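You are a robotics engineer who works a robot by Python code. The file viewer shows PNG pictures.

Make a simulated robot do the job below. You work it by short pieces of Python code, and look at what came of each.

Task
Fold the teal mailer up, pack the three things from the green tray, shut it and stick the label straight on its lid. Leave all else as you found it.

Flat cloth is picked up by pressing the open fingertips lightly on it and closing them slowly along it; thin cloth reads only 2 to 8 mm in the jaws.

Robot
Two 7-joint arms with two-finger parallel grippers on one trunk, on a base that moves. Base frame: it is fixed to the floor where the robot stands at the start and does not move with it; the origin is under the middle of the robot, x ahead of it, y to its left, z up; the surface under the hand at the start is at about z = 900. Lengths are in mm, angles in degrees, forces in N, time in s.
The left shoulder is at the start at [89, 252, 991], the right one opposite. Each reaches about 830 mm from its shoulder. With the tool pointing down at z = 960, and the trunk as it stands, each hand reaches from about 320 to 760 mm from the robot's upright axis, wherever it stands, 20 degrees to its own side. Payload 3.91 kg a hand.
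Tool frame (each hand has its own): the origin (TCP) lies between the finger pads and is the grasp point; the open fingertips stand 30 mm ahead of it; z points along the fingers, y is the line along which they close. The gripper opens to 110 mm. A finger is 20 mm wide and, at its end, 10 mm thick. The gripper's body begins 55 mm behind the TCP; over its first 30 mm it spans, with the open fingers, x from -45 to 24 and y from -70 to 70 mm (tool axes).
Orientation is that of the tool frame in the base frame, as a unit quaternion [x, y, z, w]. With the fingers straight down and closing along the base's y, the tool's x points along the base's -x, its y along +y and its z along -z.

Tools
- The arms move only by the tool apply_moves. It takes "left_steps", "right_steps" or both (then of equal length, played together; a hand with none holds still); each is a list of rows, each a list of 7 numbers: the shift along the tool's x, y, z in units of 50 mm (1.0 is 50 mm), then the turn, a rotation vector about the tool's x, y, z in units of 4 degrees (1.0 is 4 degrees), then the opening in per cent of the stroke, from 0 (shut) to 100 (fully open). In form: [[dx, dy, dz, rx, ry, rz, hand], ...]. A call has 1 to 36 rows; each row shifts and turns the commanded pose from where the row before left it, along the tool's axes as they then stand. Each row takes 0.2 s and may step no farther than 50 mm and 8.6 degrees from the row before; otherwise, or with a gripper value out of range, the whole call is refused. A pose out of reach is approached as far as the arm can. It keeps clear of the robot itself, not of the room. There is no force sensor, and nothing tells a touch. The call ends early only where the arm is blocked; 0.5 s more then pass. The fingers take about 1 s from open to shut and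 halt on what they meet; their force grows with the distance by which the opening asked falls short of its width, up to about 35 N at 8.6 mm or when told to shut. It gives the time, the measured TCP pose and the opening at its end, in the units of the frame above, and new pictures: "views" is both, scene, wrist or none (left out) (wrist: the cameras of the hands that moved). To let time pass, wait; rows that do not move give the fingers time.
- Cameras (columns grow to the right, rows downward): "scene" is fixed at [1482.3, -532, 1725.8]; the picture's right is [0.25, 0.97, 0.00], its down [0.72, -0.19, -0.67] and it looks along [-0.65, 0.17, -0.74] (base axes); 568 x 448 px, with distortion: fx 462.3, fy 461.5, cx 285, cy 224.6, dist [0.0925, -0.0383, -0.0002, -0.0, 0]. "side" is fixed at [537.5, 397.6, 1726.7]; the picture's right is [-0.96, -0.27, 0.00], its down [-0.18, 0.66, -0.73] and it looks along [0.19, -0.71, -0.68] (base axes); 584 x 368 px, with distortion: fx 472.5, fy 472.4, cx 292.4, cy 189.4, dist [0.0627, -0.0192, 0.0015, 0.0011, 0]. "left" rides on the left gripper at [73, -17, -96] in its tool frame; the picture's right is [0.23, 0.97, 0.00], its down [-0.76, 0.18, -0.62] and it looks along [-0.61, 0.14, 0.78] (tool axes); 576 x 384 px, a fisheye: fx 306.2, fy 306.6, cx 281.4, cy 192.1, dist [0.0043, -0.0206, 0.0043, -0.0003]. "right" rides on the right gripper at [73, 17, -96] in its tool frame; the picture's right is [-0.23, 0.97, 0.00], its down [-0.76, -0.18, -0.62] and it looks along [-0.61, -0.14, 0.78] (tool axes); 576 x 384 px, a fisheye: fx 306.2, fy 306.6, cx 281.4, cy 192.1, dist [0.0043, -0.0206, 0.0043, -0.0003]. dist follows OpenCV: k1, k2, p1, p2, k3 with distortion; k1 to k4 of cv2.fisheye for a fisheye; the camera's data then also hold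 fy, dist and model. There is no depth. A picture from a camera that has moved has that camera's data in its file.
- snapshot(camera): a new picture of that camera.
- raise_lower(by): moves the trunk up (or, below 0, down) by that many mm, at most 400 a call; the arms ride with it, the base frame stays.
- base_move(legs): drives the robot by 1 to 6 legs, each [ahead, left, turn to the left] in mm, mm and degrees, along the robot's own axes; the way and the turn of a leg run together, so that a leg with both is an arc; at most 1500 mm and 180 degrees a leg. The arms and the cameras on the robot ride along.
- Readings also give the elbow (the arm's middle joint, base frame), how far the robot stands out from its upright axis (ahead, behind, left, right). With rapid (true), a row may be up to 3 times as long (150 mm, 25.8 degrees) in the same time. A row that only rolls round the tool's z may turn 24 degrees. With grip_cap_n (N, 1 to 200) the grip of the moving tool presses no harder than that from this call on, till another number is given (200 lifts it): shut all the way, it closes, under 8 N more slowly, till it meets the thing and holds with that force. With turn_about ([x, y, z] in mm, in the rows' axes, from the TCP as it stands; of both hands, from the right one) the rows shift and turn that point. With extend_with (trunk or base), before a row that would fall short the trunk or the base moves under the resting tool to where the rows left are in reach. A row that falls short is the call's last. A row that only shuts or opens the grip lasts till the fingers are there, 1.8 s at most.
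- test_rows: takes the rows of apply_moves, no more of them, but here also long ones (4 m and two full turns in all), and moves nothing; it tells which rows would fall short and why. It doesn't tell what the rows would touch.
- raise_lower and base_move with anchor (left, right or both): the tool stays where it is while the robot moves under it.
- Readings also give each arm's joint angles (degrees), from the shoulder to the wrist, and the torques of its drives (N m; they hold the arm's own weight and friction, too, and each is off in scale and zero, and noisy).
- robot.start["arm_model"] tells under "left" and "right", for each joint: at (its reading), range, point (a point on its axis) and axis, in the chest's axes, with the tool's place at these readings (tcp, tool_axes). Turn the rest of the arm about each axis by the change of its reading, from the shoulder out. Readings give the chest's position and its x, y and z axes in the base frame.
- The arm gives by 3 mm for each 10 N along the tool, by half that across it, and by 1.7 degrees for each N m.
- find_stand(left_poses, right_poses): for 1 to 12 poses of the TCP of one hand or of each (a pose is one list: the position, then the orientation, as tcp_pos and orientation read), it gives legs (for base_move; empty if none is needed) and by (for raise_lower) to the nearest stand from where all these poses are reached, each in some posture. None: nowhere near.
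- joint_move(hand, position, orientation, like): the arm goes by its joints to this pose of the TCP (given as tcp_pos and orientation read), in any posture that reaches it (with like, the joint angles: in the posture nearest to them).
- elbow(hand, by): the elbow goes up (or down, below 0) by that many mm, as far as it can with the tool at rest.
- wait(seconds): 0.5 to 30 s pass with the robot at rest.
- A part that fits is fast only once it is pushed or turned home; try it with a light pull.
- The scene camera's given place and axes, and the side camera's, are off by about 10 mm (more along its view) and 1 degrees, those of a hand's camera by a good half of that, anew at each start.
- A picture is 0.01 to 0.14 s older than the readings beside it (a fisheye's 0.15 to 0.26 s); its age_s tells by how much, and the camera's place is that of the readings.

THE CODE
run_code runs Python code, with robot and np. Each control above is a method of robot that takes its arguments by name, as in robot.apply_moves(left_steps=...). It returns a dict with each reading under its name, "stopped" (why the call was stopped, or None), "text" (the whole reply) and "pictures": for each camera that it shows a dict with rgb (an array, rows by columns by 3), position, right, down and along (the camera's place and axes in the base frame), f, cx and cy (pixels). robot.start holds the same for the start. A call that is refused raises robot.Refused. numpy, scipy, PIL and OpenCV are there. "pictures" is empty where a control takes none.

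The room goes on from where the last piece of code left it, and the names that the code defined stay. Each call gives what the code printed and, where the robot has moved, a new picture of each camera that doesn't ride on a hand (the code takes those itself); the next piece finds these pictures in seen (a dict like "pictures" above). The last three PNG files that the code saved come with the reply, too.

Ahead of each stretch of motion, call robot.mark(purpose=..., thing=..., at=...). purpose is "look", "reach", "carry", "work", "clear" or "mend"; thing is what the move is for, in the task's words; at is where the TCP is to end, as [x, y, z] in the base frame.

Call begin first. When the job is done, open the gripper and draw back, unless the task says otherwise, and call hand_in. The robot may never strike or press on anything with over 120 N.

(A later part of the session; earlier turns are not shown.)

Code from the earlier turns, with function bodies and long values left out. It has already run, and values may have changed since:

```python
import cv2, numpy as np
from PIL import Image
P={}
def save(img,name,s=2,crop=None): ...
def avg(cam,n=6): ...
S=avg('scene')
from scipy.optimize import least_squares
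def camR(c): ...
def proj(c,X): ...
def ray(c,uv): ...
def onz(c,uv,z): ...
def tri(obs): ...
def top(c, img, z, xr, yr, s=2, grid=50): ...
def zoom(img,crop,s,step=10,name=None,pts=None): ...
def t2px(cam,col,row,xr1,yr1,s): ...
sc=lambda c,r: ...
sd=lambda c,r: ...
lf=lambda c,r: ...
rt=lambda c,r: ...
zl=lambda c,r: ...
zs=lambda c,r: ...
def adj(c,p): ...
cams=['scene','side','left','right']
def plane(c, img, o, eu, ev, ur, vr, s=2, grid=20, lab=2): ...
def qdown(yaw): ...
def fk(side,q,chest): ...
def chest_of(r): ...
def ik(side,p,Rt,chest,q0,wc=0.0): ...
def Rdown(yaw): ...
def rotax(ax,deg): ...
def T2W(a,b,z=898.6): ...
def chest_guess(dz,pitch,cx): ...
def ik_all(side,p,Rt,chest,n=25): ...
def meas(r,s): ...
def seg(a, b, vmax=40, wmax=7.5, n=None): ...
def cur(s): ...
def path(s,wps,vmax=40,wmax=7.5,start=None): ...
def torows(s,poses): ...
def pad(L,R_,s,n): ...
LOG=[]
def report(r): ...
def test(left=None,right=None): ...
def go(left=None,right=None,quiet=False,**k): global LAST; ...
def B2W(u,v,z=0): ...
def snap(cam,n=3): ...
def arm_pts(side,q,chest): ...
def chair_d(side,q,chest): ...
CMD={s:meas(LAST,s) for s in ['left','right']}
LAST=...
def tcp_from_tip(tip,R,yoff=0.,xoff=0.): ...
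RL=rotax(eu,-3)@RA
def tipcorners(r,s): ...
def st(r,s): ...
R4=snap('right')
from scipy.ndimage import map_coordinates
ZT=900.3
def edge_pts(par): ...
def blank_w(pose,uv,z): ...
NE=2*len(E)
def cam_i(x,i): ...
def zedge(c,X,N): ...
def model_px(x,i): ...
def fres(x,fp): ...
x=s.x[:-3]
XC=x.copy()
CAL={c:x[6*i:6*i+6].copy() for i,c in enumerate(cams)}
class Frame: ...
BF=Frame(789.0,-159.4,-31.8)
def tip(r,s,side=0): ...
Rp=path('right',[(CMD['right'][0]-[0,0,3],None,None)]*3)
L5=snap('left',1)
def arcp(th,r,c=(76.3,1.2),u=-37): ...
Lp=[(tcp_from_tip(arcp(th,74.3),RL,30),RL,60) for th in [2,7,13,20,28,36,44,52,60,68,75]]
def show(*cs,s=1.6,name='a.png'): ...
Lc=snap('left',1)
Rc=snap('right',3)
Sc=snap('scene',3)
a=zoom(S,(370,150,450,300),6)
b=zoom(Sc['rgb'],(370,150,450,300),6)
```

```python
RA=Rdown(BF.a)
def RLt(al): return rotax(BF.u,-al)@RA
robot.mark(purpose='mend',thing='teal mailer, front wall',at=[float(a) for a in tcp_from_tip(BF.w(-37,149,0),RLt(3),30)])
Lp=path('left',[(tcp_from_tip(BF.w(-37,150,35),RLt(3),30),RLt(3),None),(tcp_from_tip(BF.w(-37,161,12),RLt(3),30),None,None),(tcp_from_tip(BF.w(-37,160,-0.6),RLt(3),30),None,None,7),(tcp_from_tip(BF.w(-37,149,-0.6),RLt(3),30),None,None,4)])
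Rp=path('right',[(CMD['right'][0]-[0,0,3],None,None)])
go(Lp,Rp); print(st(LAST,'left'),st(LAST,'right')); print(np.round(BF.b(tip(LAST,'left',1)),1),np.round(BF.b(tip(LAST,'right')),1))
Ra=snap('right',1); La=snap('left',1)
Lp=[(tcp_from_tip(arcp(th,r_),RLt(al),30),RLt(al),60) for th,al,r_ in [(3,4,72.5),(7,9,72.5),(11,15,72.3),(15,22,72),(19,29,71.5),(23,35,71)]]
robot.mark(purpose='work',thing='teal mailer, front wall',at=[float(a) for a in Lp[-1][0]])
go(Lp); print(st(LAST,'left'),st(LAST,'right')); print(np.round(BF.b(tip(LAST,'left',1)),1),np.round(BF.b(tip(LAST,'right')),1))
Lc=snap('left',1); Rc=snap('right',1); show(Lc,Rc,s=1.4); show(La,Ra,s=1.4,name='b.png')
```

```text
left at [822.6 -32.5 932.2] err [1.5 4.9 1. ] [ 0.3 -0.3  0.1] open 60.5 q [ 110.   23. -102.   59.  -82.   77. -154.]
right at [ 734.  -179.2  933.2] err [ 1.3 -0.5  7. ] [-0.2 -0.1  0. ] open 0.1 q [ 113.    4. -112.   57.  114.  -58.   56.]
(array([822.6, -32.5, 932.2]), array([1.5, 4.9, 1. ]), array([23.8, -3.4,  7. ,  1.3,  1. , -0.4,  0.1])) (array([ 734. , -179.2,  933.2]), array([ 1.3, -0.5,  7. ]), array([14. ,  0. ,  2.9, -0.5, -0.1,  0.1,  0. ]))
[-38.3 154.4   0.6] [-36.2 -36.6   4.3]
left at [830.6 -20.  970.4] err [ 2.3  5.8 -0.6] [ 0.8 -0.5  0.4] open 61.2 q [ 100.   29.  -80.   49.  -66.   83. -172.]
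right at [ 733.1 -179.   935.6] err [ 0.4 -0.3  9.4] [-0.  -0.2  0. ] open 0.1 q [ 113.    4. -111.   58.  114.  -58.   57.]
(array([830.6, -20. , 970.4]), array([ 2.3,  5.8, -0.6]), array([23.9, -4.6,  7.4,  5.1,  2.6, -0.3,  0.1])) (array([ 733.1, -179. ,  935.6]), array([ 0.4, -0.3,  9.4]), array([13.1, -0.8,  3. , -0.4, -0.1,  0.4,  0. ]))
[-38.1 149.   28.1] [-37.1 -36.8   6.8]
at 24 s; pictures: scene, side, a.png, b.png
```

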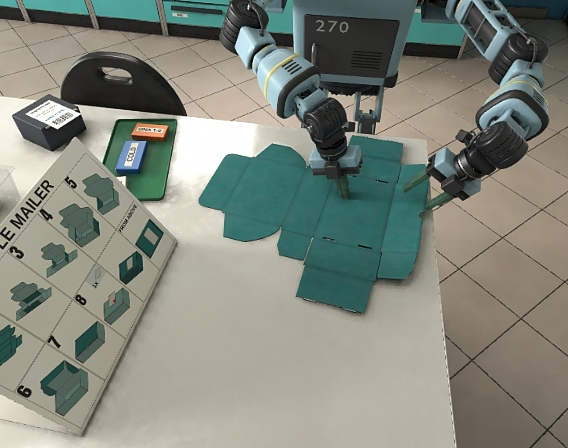

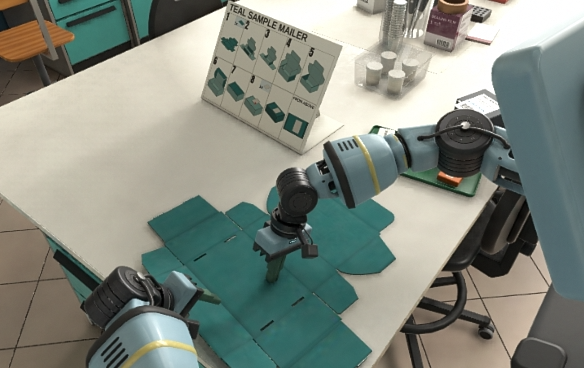

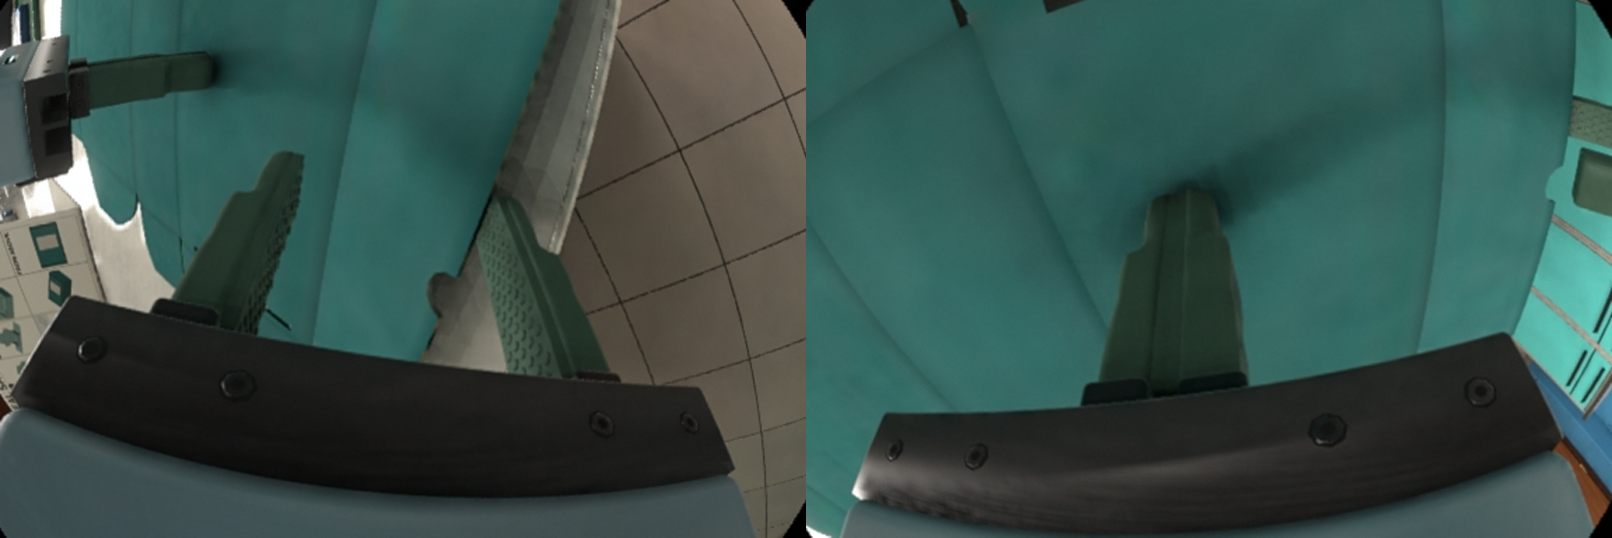

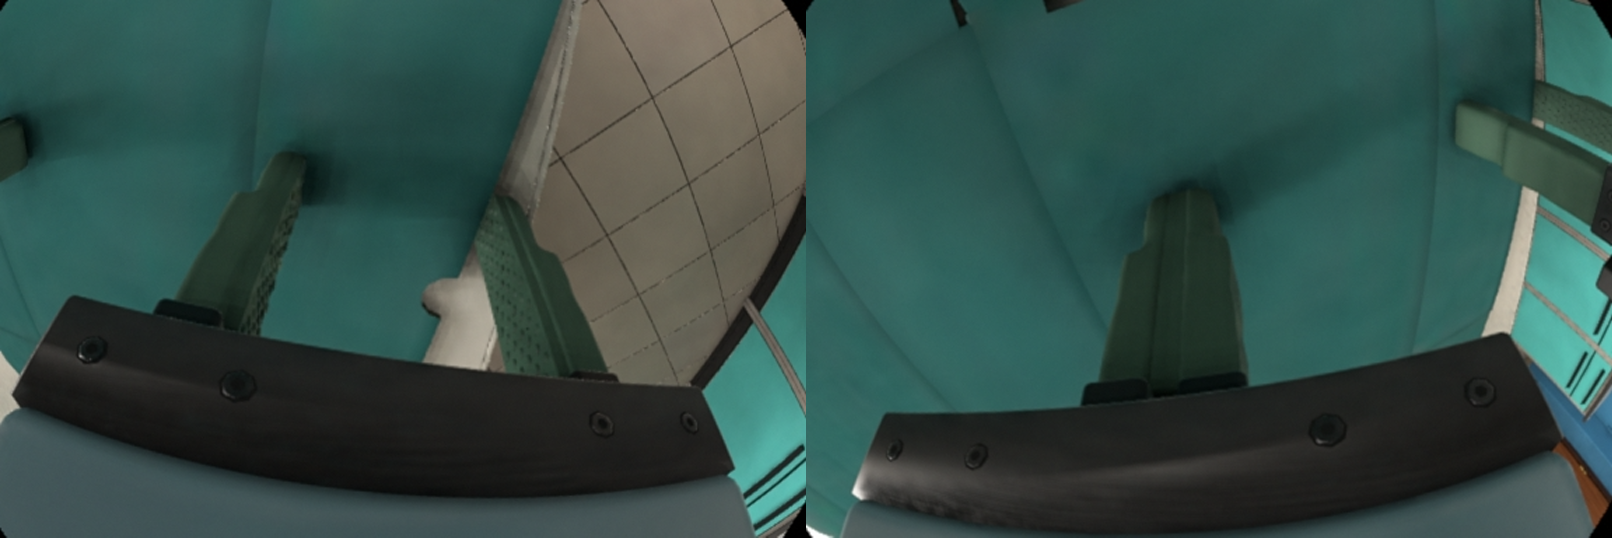

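```python
a=zoom(Lc['rgb'],(300,110,390,220),8); b=zoom(Rc['rgb'],(486,40,576,150),8)
Image.fromarray(np.hstack([a,b])).save('a.png')
print(LAST['text'][:600])
Lp=[(tcp_from_tip(arcp(th,r_),RLt(al),30),RLt(al),60) for th,al,r_ in [(30,35,72),(38,35,71),(46,35,69),(54,35,67),(62,35,66),(70,35,65),(80,35,65),(90,35,65),(100,35,65),(110,35,65),(120,35,65)]]
test(Lp);
```

```text
clock: 23.8
left_tcp_pos: [830.6, -20.0, 970.4]
left_orientation: [0.259, 0.921, -0.282, -0.079]
left_opening: 61.2
left_joint angles: [100.4, 29.2, -79.6, 49.4, -66.5, 82.7, -172.2]
left_joint torques: [23.92, -4.6, 7.37, 5.08, 2.65, -0.3, 0.11]
left_elbow: [639.4, 254.2, 1141.2]
right_tcp_pos: [733.1, -179.0, 935.6]
right_orientation: [0.271, 0.95, 0.151, 0.045]
right_opening: 0.1
right_joint angles: [113.0, 4.0, -111.4, 57.7, 113.9, -57.9, 56.6]
right_joint torques: [13.11, -0.77, 3.02, -0.39, -0.07, 0.4, 0.04]
right_elbow: [432.4, -349.3, 1195.4]
left joints allow a turn about the tool's z
every row is in reach
at 24 s; pictures: scene, side, a.png
```

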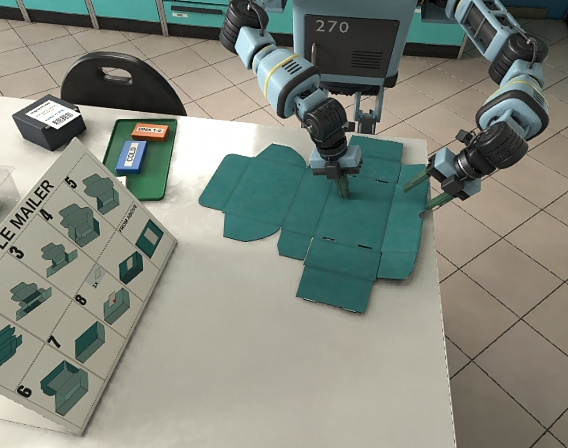

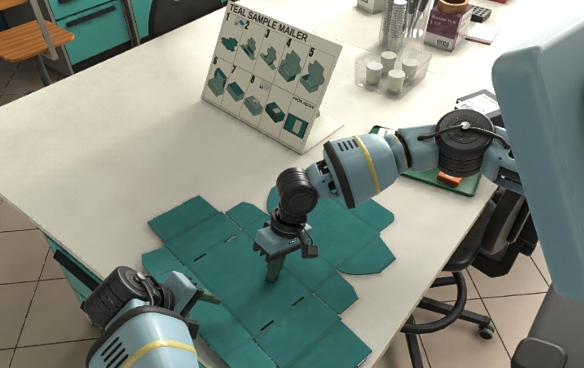

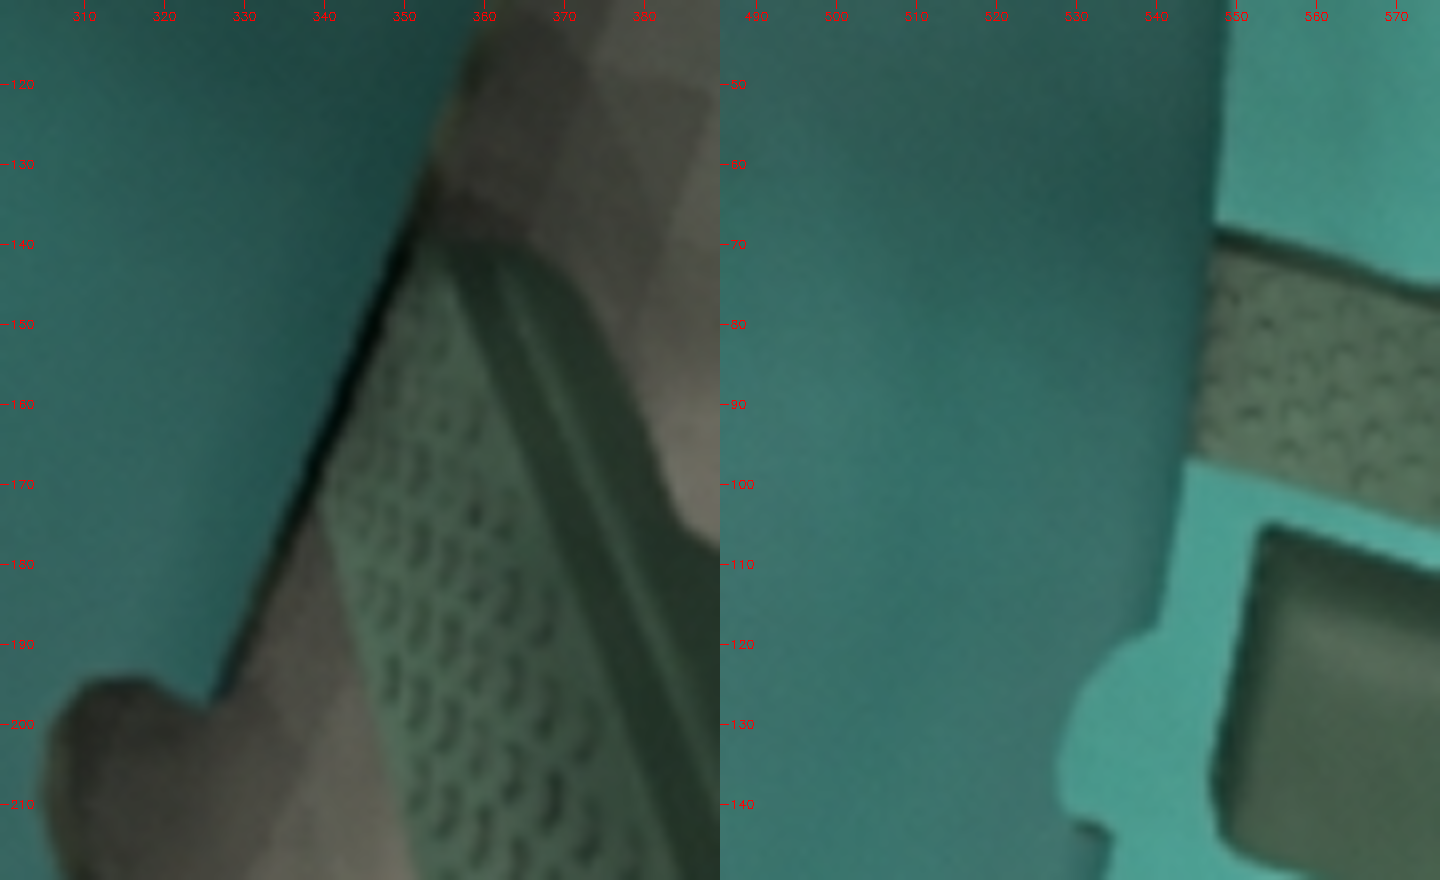

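```python
Lp=[(tcp_from_tip(arcp(th,r_),RLt(al),30),RLt(al),60) for th,al,r_ in [(28,35,71.5),(35,35,71.5),(42,35,71.5),(50,35,71.5),(58,35,71.5),(66,35,71),(74,35,70),(82,35,69),(90,35,68)]]
Rp=path('right',[(CMD['right'][0]-[0,0,3],None,None)])
robot.mark(purpose='work',thing='teal mailer, front wall',at=[float(a) for a in Lp[-1][0]])
go(Lp,Rp); print(st(LAST,'left'),st(LAST,'right')); print(np.round(BF.b(tip(LAST,'left',1)),1),np.round(BF.b(tip(LAST,'right')),1))
Lc=snap('left',1); Rc=snap('right',1); show(Lc,Rc,s=1.4)
```

```text
left at [ 794.3  -78.5 1013.3] err [0.4 2.8 2. ] [ 0.3 -0.3  0.2] open 60.2 q [ 103.   27.  -79.   58.  -67.   81. -161.]
right at [ 733.  -180.8  932.3] err [ 0.3 -2.1  9.1] [ 0.1 -0.4 -0.1] open 0.1 q [ 113.    4. -111.   58.  114.  -58.   56.]
(array([ 794.3,  -78.5, 1013.3]), array([0.4, 2.8, 2. ]), array([22.3, -1.8,  6.9,  2.1,  1.1, -0.5,  0. ])) (array([ 733. , -180.8,  932.3]), array([ 0.3, -2.1,  9.1]), array([11.6, -0.5,  1.8, -0. , -0.2,  0. ,  0. ]))
[-38.1  79.3  71.2] [-36.1 -38.3   3.5]
at 26 s; pictures: scene, side, a.png
```

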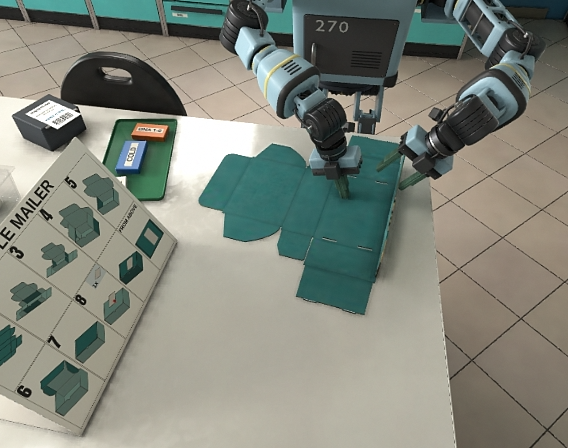

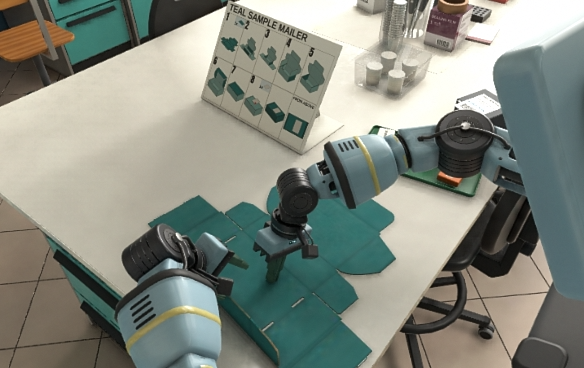

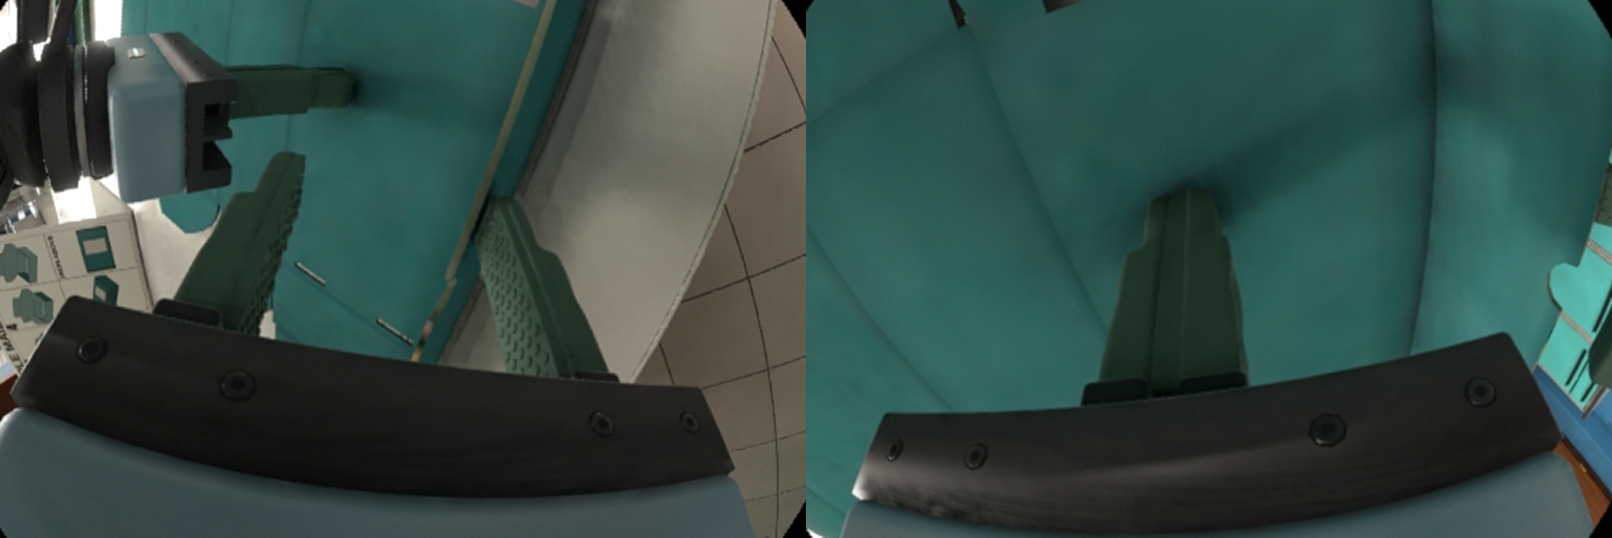

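```python
Lp=[(tcp_from_tip(arcp(th,r_),RLt(35),g/2),RLt(35),g) for th,r_,g in [(98,68,48),(106,68,36),(114,68,26),(114,68,26)]]
robot.mark(purpose='work',thing='teal mailer, front wall',at=[float(a) for a in Lp[-1][0]])
go(Lp); print(st(LAST,'left'),st(LAST,'right')); print(np.round(BF.b(tip(LAST,'left',1)),1),np.round(BF.b(tip(LAST,'right')),1))
La=snap('left',1); Sa=snap('scene',1)
Lp=[(tcp_from_tip(BF.w(-37,v_,z_),RLt(al),13),RLt(al),26) for v_,z_,al in [(60,70,35),(78,80,33),(92,95,28)]]
robot.mark(purpose='clear',thing='teal mailer, front wall',at=[float(a) for a in Lp[-1][0]])
go(Lp)
Lc=snap('left',1); Sc=snap('scene',3)
def wallpts(th,L=78.1,us=(-114,-60,-12,12,60,114,150)): return [BF.w(u,76.3+L*np.cos(np.radians(th)),1.2+L*np.sin(np.radians(th))) for u in us]
a=zoom(La['rgb'],(200,0,440,300),3,step=0,pts=proj(La,wallpts(110)+wallpts(115))); b=zoom(Lc['rgb'],(200,0,440,300),3,step=0,pts=proj(Lc,wallpts(70)+wallpts(80)+wallpts(90)))
Image.fromarray(np.hstack([a,b])).save('a.png')
```

```text
left at [785.9 -90.1 998.9] err [-0.7  2.9  3.2] [-0.1 -0.3 -0. ] open 26.3 q [ 102.   26.  -79.   58.  -68.   79. -161.]
right at [ 733.  -180.8  932.3] err [ 0.3 -2.1  9.1] [ 0.1 -0.4 -0.1] open 0.1 q [ 113.    4. -111.   58.  114.  -58.   56.]
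(array([785.9, -90.1, 998.9]), array([-0.7,  2.9,  3.2]), array([21. , -0. ,  6.2,  2.2,  0.6, -0.3,  0.1])) (array([ 733. , -180.8,  932.3]), array([ 0.3, -2.1,  9.1]), array([11.5, -0.4,  1.8, -0.1, -0.2, -0. ,  0. ]))
[-39.   50.9  66.5] [-36.1 -38.3   3.5]
left at [ 805.7  -57.5 1028.8] err [-1.7  2.   0.9] [ 0.2 -0.2  0. ] open 26.3 q [ 107.   27.  -81.   58.  -71.   85. -160.]
right at [ 733.1 -180.8  932.3] err [ 0.4 -2.1  9.1] [ 0.1 -0.4 -0.1] open 0.1 q [ 113.    4. -111.   58.  114.  -58.   57.]
at 28 s; pictures: scene, side, a.png
```

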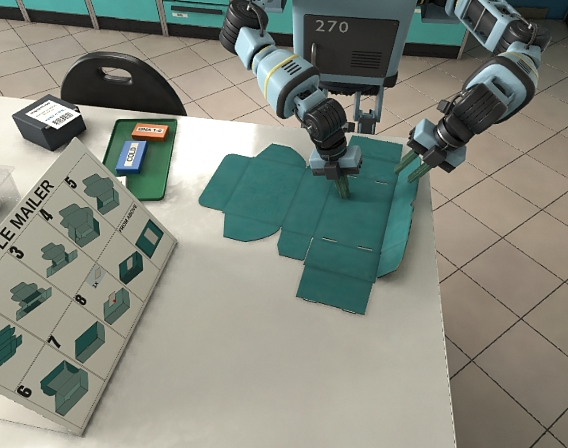

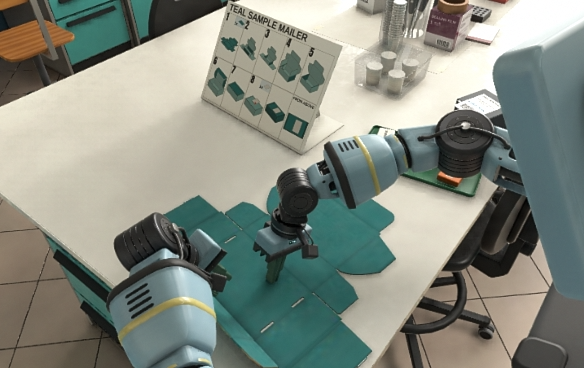

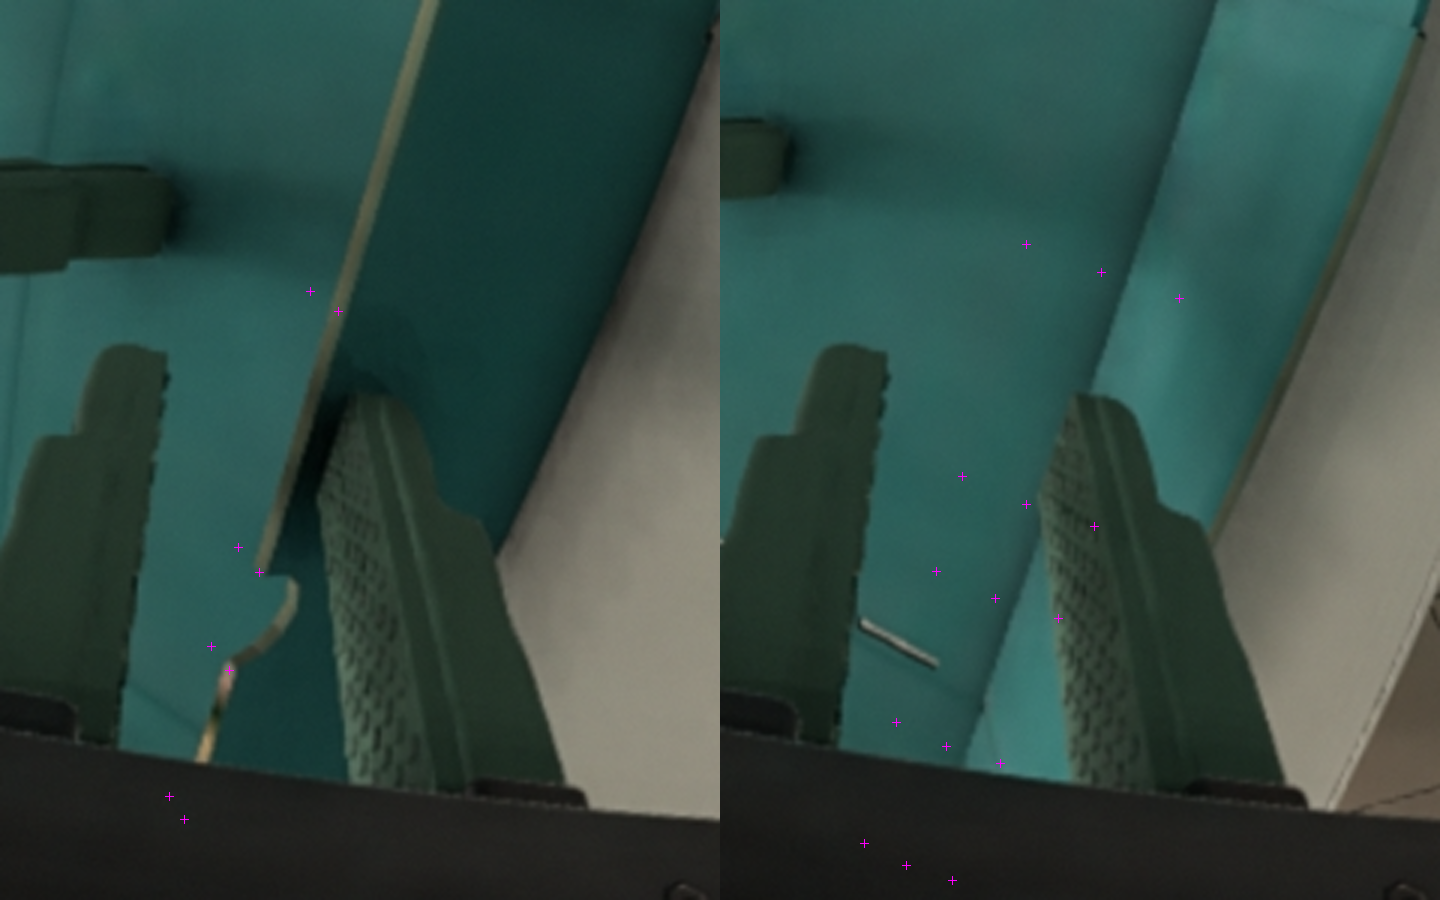

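```python
def fit_angle(c,uv,L=78.1,v0=76.3,sgn=1):
    d=ray(c,uv)[0]; 
    def f(p):
        X=BF.w(p[1],v0+sgn*L*np.cos(np.radians(p[0])),1.2+L*np.sin(np.radians(p[0]))); return proj(c,X)[0]-uv
    return np.round(least_squares(f,[60.,0.]).x,1)
print('rest',fit_angle(Lc,np.array([200+(1300-720)/3,340/3])),fit_angle(Lc,np.array([200+(1419-720)/3,37/3])))
Lp=path('left',[(tcp_from_tip(BF.w(-37,135,88),RLt(33),15),RLt(33),30),(tcp_from_tip(BF.w(-37,146,62),RLt(35),15),RLt(35),30,20),(tcp_from_tip(arcp(40,60),RLt(35),15),RLt(35),30,15)])
Lp+=[(tcp_from_tip(arcp(th,60),RLt(35),15),RLt(35),30) for th in [52,65,78,91,104,117,130,142,152,157,157]]
robot.mark(purpose='work',thing='teal mailer, front wall',at=[float(a) for a in Lp[-1][0]])
t=test(Lp)
if 'every row' in t['text']:
    go(Lp); print(st(LAST,'left'),st(LAST,'right')); print(np.round(BF.b(tip(LAST,'left',1)),1),np.round(BF.b(tip(LAST,'right')),1))
    La=snap('left',1); Ra=snap('right',1); show(La,Ra,s=1.4)
```

```text
rest [ 52.3 -58.5] [  52.3 -115.9]
every row is in reach
left at [ 771.5 -113.   969.5] err [ 0.3  4.8 11.4] [-0.1 -0.3 -0.1] open 29.0 q [  97.   22.  -75.   58.  -74.   78. -159.]
right at [ 733.  -180.7  932.3] err [ 0.3 -2.   9.1] [ 0.1 -0.6 -0.2] open 0.1 q [ 112.    4. -111.   57.  114.  -57.   56.]
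(array([ 771.5, -113. ,  969.5]), array([ 0.3,  4.8, 11.4]), array([12.4, -3.9,  1.4,  2.8, -0.3, -0.6,  0. ])) (array([ 733. , -180.7,  932.3]), array([ 0.3, -2. ,  9.1]), array([11. , -0.7,  1.7,  0.6,  0.1, -0.2,  0.1]))
[-39.2  24.9  36.3] [-36.1 -38.1   3.5]
at 34 s; pictures: scene, side, a.png
```

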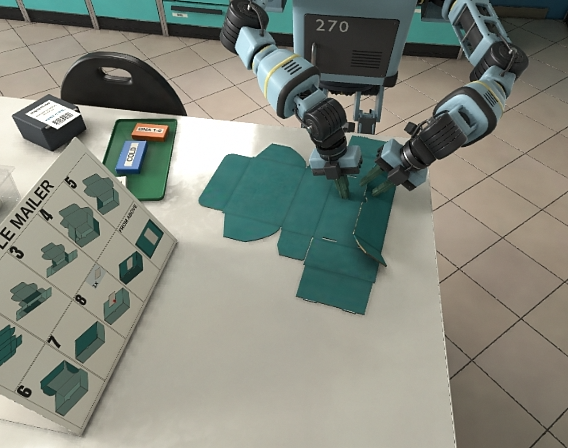

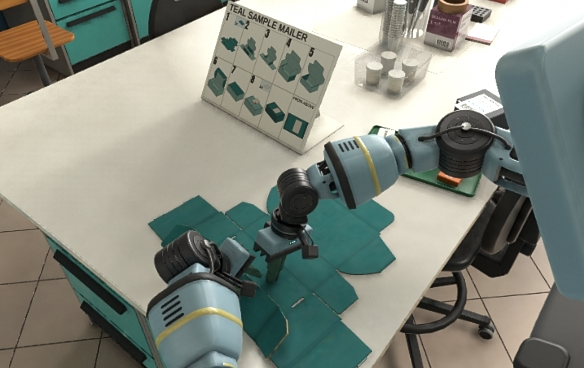

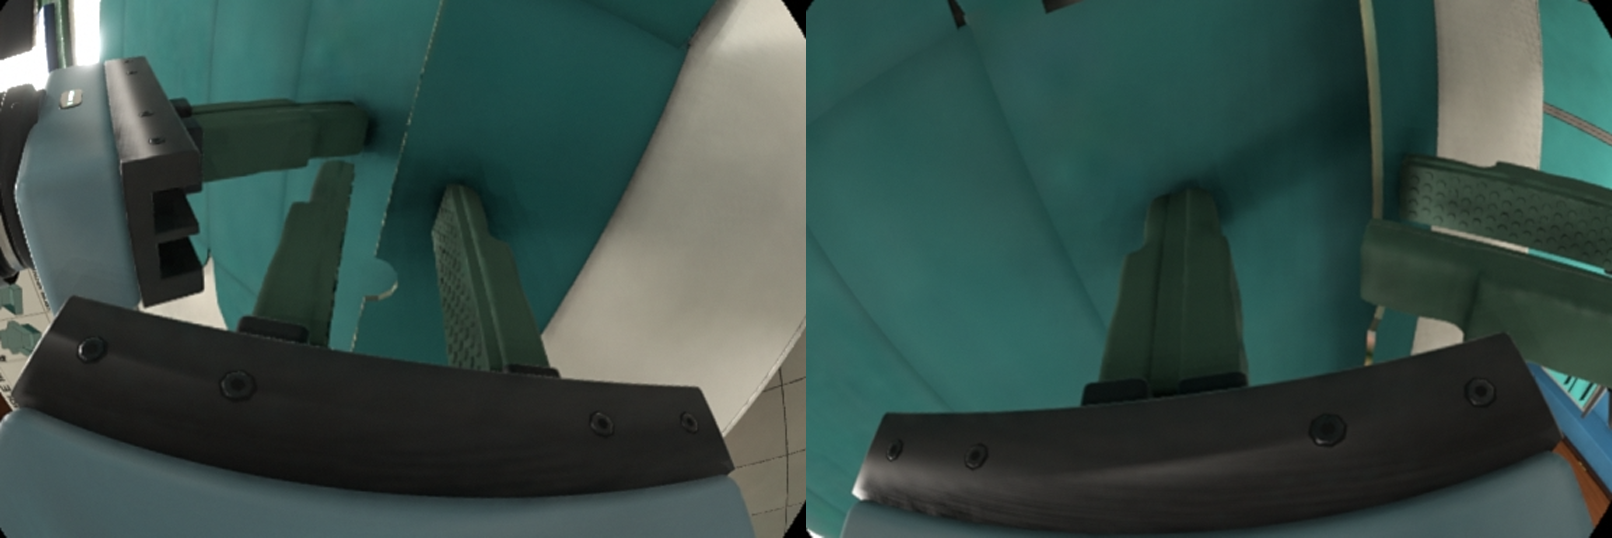

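```python
Sa=snap('scene',3)
print('held',fit_angle(La,np.array([378,257])/1.4),fit_angle(La,np.array([420,75])/1.4))
Lp=[(tcp_from_tip(BF.w(-37,v_,z_),RLt(al),15),RLt(al),30) for v_,z_,al in [(28,42,35),(44,58,35),(62,68,35),(80,76,33),(94,90,30)]]
robot.mark(purpose='clear',thing='teal mailer, front wall',at=[float(a) for a in Lp[-1][0]])
go(Lp)
Lc=snap('left',1); Sc=snap('scene',3)
a=zoom(Lc['rgb'],(200,0,440,300),3,pts=proj(Lc,wallpts(70)+wallpts(80)+wallpts(90)))
b=zoom(Sa['rgb'],(320,130,440,280),6)
Image.fromarray(np.hstack([a,b])).save('a.png')
```

```text
held [135.2 -24. ] [139.3 -82.1]
left at [ 808.3  -57.7 1024.9] err [0.2 0.6 1.1] [-0.1  0.  -0.1] open 29.4 q [ 103.   27.  -74.   56.  -74.   87. -161.]
right at [ 733.1 -180.7  932.3] err [ 0.4 -2.   9.1] [ 0.1 -0.5 -0.1] open 0.1 q [ 113.    4. -111.   58.  114.  -58.   56.]
at 36 s; pictures: scene, side, a.png
```

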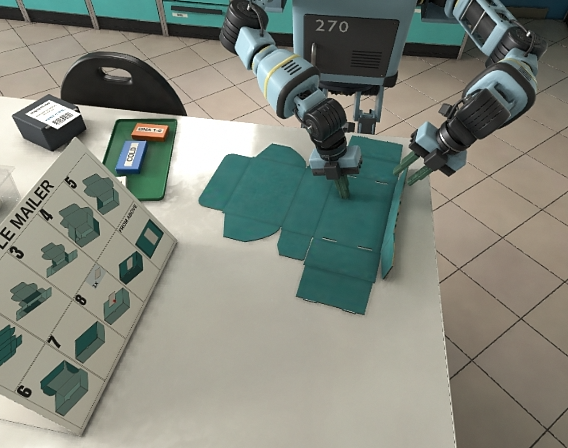

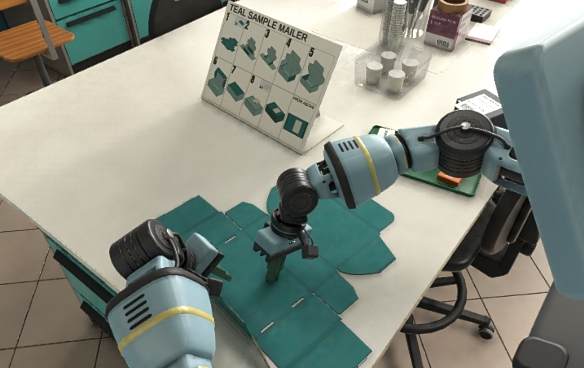

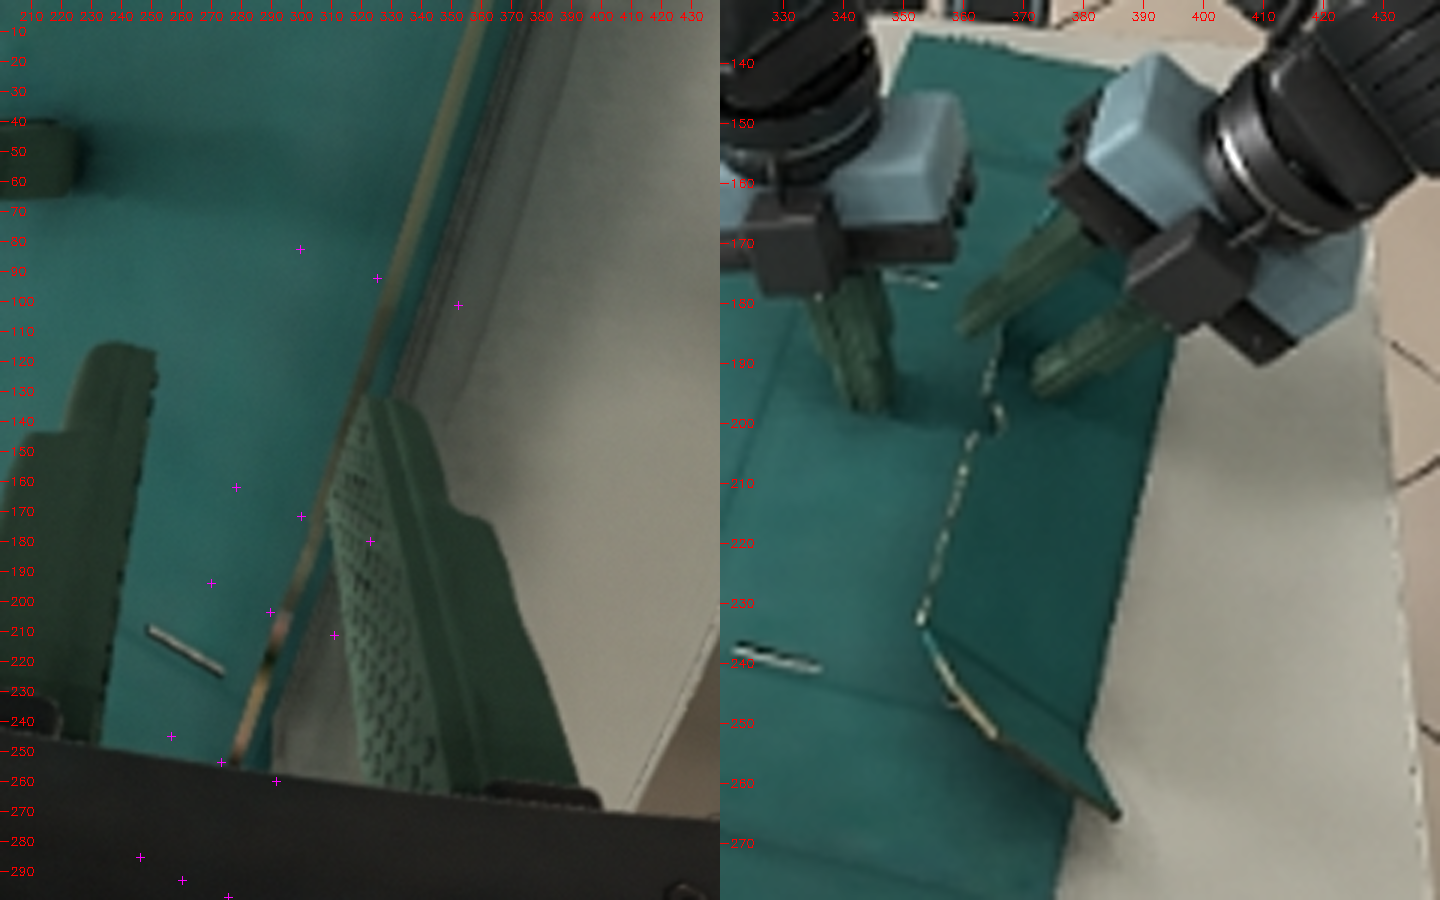

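```python
def RRt(al): return rotax(BF.u,al)@RA
def RF(al): return rotax(BF.v,-al)@RA
CMD_r=CMD['right'][0].copy()
Rp=path('right',[(CMD_r+[0,0,22],None,None,20),(tcp_from_tip(BF.w(-50,-120,45),RRt(12)),RRt(12),20),(tcp_from_tip(BF.w(-70,-340,40),RRt(3),-30),RRt(3),60),(tcp_from_tip(BF.w(-70,-384,14),RRt(3),-30),None,60,25)])
Lp=path('left',[(tcp_from_tip(BF.w(-42,90,112),RLt(20)),RLt(20),15,15),(tcp_from_tip(BF.w(-58,40,108),RF(12)),RF(12),0,22),(tcp_from_tip(BF.w(-70,-5,60),RF(25)),RF(25),0,30),(tcp_from_tip(BF.w(-70,-10,14),RF(25)),None,0,25),(tcp_from_tip(BF.w(-70,-10,-1.5),RF(25)),None,0,8)])
print(len(Lp),len(Rp)); t=test(Lp,Rp)
if 'every row' in t['text']:
    robot.mark(purpose='reach',thing='teal mailer, tuck flap',at=[float(a) for a in Rp[-1][0]])
    go(Lp,Rp); print(np.round(BF.b(tip(LAST,'left')),1),np.round(BF.b(tip(LAST,'right',-1)),1))
    Rc=snap('right',1); Lc=snap('left',1)
    a=zoom(Rc['rgb'],(130,40,370,260),3.5,pts=proj(Rc,[BF.w(u,-377,2.2) for u in range(-80,40,10)]+[BF.w(u,-306,2.2) for u in range(-80,40,10)]))
    Image.fromarray(a).save('a.png')
```

```text
13 13
every row is in reach
left at [ 714.6 -123.7  934.2] err [1.1 0.6 8.2] [-0.3 -0.6  0.2] open 0.0 q [ 104.   24.  -97.   95. -121.   70. -111.]
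right at [ 541.1 -426.   946.3] err [-1.  -1.3  0.5] [ 0.2 -0.  -0.1] open 59.8 q [ 126.   45. -123.   96.  102.  -65.   55.]
[-69.   -8.8   6.9] [ -70.3 -385.4   14.4]
at 39 s; pictures: scene, side, a.png
```

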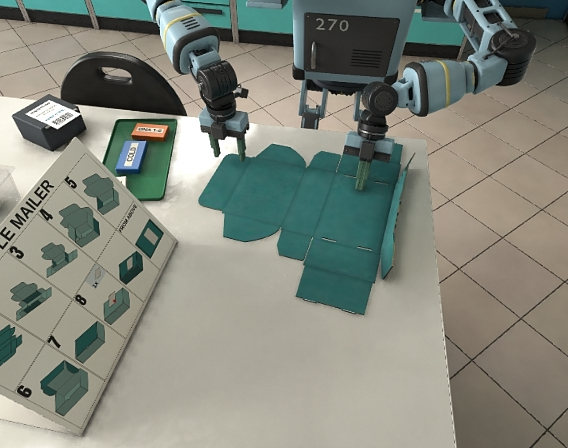

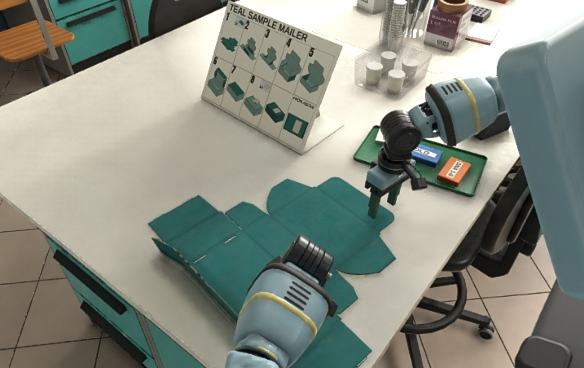

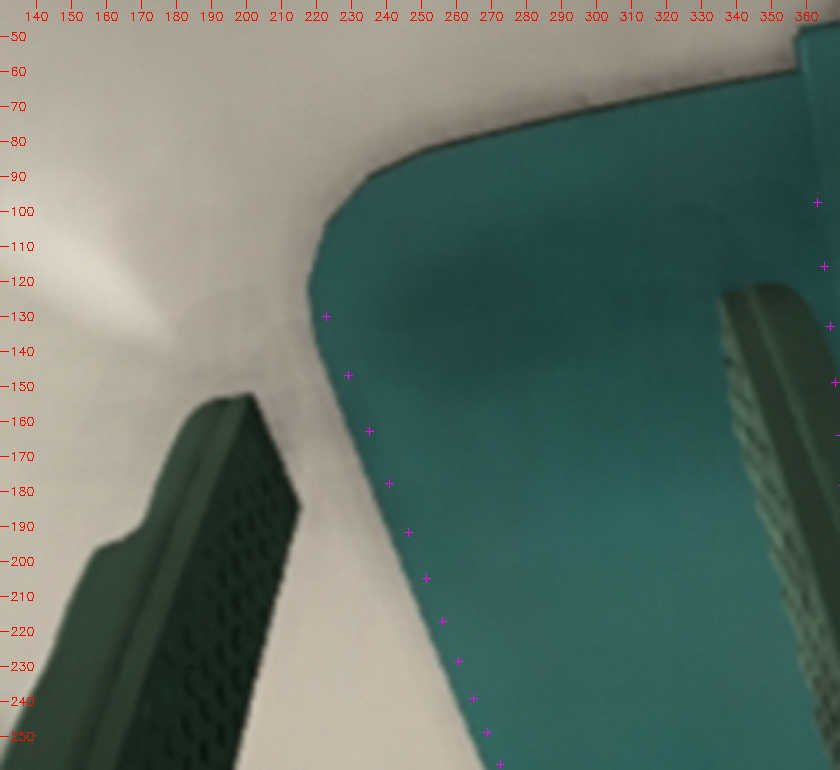

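```python
Rp=path('right',[(tcp_from_tip(BF.w(-64,-384,-0.8),RRt(3),-30),None,None,8),(tcp_from_tip(BF.w(-64,-372.5,-0.8),RRt(3),-30),None,None,4)])
robot.mark(purpose='reach',thing='teal mailer, tuck flap',at=[float(a) for a in Rp[-1][0]])
go(None,Rp); print(st(LAST,'right')); print(np.round(BF.b(tip(LAST,'left')),1),np.round(BF.b(tip(LAST,'right',-1)),1))
tv=BF.b(tip(LAST,'right',-1))
if tv[1]<-375.5 and tv[2]<1.5:
    cv_=-307.5
    Rp=[(tcp_from_tip(BF.w(-64,cv_-r_*np.cos(np.radians(th)),1.2+r_*np.sin(np.radians(th))),RRt(al),-30),RRt(al),60) for th,al,r_ in [(3,3,65),(10,3,65),(19,3,65),(29,3,65),(40,3,65),(51,3,65),(62,2,65),(73,0,65),(84,-2,65),(92,-4,65)]]
    robot.mark(purpose='work',thing='teal mailer, tuck flap',at=[float(a) for a in Rp[-1][0]])
    go(None,Rp); print(np.round(BF.b(tip(LAST,'left')),1),np.round(BF.b(tip(LAST,'right',-1)),1))
Rc=snap('right',1); Lc=snap('left',1); show(Lc,Rc,s=1.3)
```

```text
left at [ 714.6 -124.   934.1] err [1.1 0.3 8.1] [-0.4 -0.8  0.2] open 0.0 q [ 104.   24.  -97.   95. -121.   70. -111.]
right at [ 551.1 -420.5  932.6] err [-2.2 -2.4  1.6] [-0.5  0.3 -0.4] open 61.0 q [ 124.   42. -123.   93.  101.  -64.   55.]
(array([ 551.1, -420.5,  932.6]), array([-2.2, -2.4,  1.6]), array([15.6, -4.4,  9.6,  0.1,  1. ,  1.5,  0. ]))
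[-68.8  -9.    6.8] [ -64.8 -376.5    1.1]
left at [ 715.7 -122.7  933.8] err [2.2 1.6 7.8] [-0.3 -0.9  0.3] open 0.0 q [ 104.   24.  -97.   95. -121.   71. -111.]
right at [ 590.9 -357.7  993.4] err [ 0.3  0.2 -0.9] [-0.   0.1 -0. ] open 59.6 q [ 129.   30. -120.   89.  105.  -74.   62.]
[-68.5  -7.3   6.5] [ -63.9 -304.8   65.3]
at 43 s; pictures: scene, side, a.png
```

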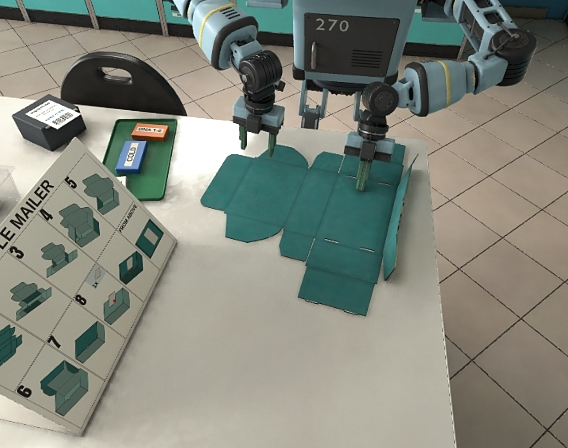

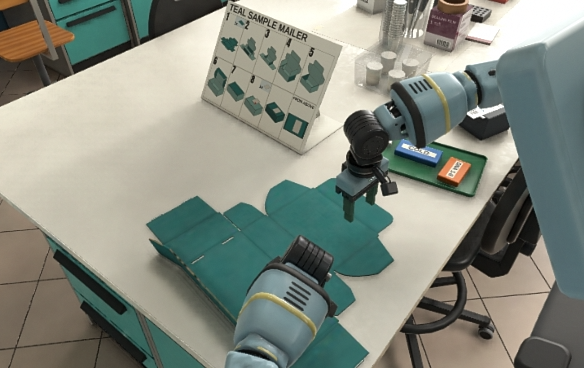

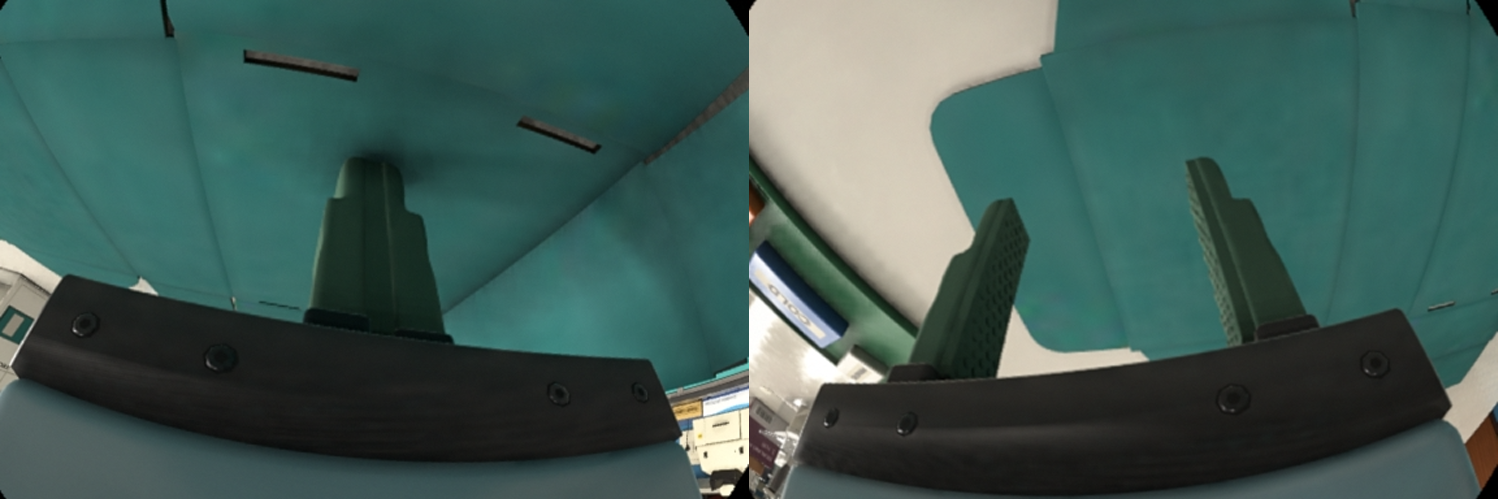

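```python
def fitpose(views,F,sel=None,wd=(7,4,3),verbose=True):
    # fit the blank's pose to those outline pieces that still lie flat
    uv,n=edge_pts(XC[27:27+NE]); keep=np.ones(len(uv),bool) if sel is None else sel(uv)
    uv,n=uv[keep],n[keep]; pose=np.array([F.x,F.y,F.a])
    def mp(c,pose):
        X=blank_w(pose,uv,0); N=(blank_w(pose,uv+n,0)-X)[:,:2]; X[:,2]=zedge(c,X,N); return X,N,proj(c,X)
    for w_ in wd:
        obs=[]
        for c in views:
            img=c['rgb']; X,N,p=mp(c,pose); tp=proj(c,X+np.c_[-N[:,1],N[:,0],np.zeros(len(N))])-p; npx=np.c_[tp[:,1],-tp[:,0]]; npx/=np.linalg.norm(npx,axis=1)[:,None]
            npx*=np.sign(((proj(c,X+np.c_[N,np.zeros(len(N))])-p)*npx).sum(1))[:,None]
            red=img[...,0].astype(float); grn=img[...,1].astype(float); ts=np.arange(-w_-2,w_+2.01,.25); ob=[]
            for j in range(len(p)):
                q=p[j]+ts[:,None]*npx[j]
                if q.min()<2 or q[:,0].max()>img.shape[1]-3 or q[:,1].max()>img.shape[0]-3: continue
                pr=map_coordinates(red,[q[:,1],q[:,0]],order=1); pg=map_coordinates(grn,[q[:,1],q[:,0]],order=1)
                if not(pg[:4].mean()>1.6*pr[:4].mean() and pr[-4:].mean()>110 and pr[-4:].mean()>0.95*pg[-4:].mean()): continue
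                g=np.gradient(pr); k=np.argmax(g); lo=max(0,k-6); hi=min(len(g),k+7); w=np.clip(g[lo:hi],0,None)**2
                ob.append((j,p[j]+(ts[lo:hi]@w/w.sum())*npx[j],npx[j]))
            obs.append(ob)
        def rs(pose):
            r=[]
            for c,ob in zip(views,obs):
                if ob: p=mp(c,pose)[2]; j=[o[0] for o in ob]; r+=list(((p[j]-np.array([o[1] for o in ob]))*np.array([o[2] for o in ob])).sum(1)/.4)
            return np.array(r)
        s=least_squares(rs,pose,loss='soft_l1'); pose=s.x
    if verbose: print('pose',np.round(pose,2),[len(o) for o in obs],'rms px',round(float(np.sqrt(np.mean(s.fun**2))*.4),2))
    return Frame(*pose)
Sc=snap('scene'); Dc=snap('side'); Rc=snap('right')
F2=fitpose([Sc,Dc],BF,lambda uv:(uv[:,1]<78)&(uv[:,1]>-305)); print(BF.b(F2.o))
X,e=tri([(Rc,np.array([930-749,120])/1.3),(Sc,[227.5,155.5])]) 
pts=[F2.w(u,-377,2.2) for u in range(-80,81,20)]+[F2.w(u,-306,2.2) for u in range(-100,101,20)]+[F2.w(s*102.7,v_,2.2) for s in(-1,1) for v_ in(-320,-340,-355)]
a=zoom(Rc['rgb'],(120,20,320,290),3.5,pts=proj(Rc,pts)); b=zoom(Dc['rgb'],(300,160,410,295),7,pts=proj(Dc,pts))
Image.fromarray(np.hstack([a,b])).save('a.png')
```

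```text
pose [ 792.91 -156.55  -32.21] [68, 67] rms px 0.14
[1.82083903 4.48555173 0.        ]
at 43 s; pictures: a.png
```

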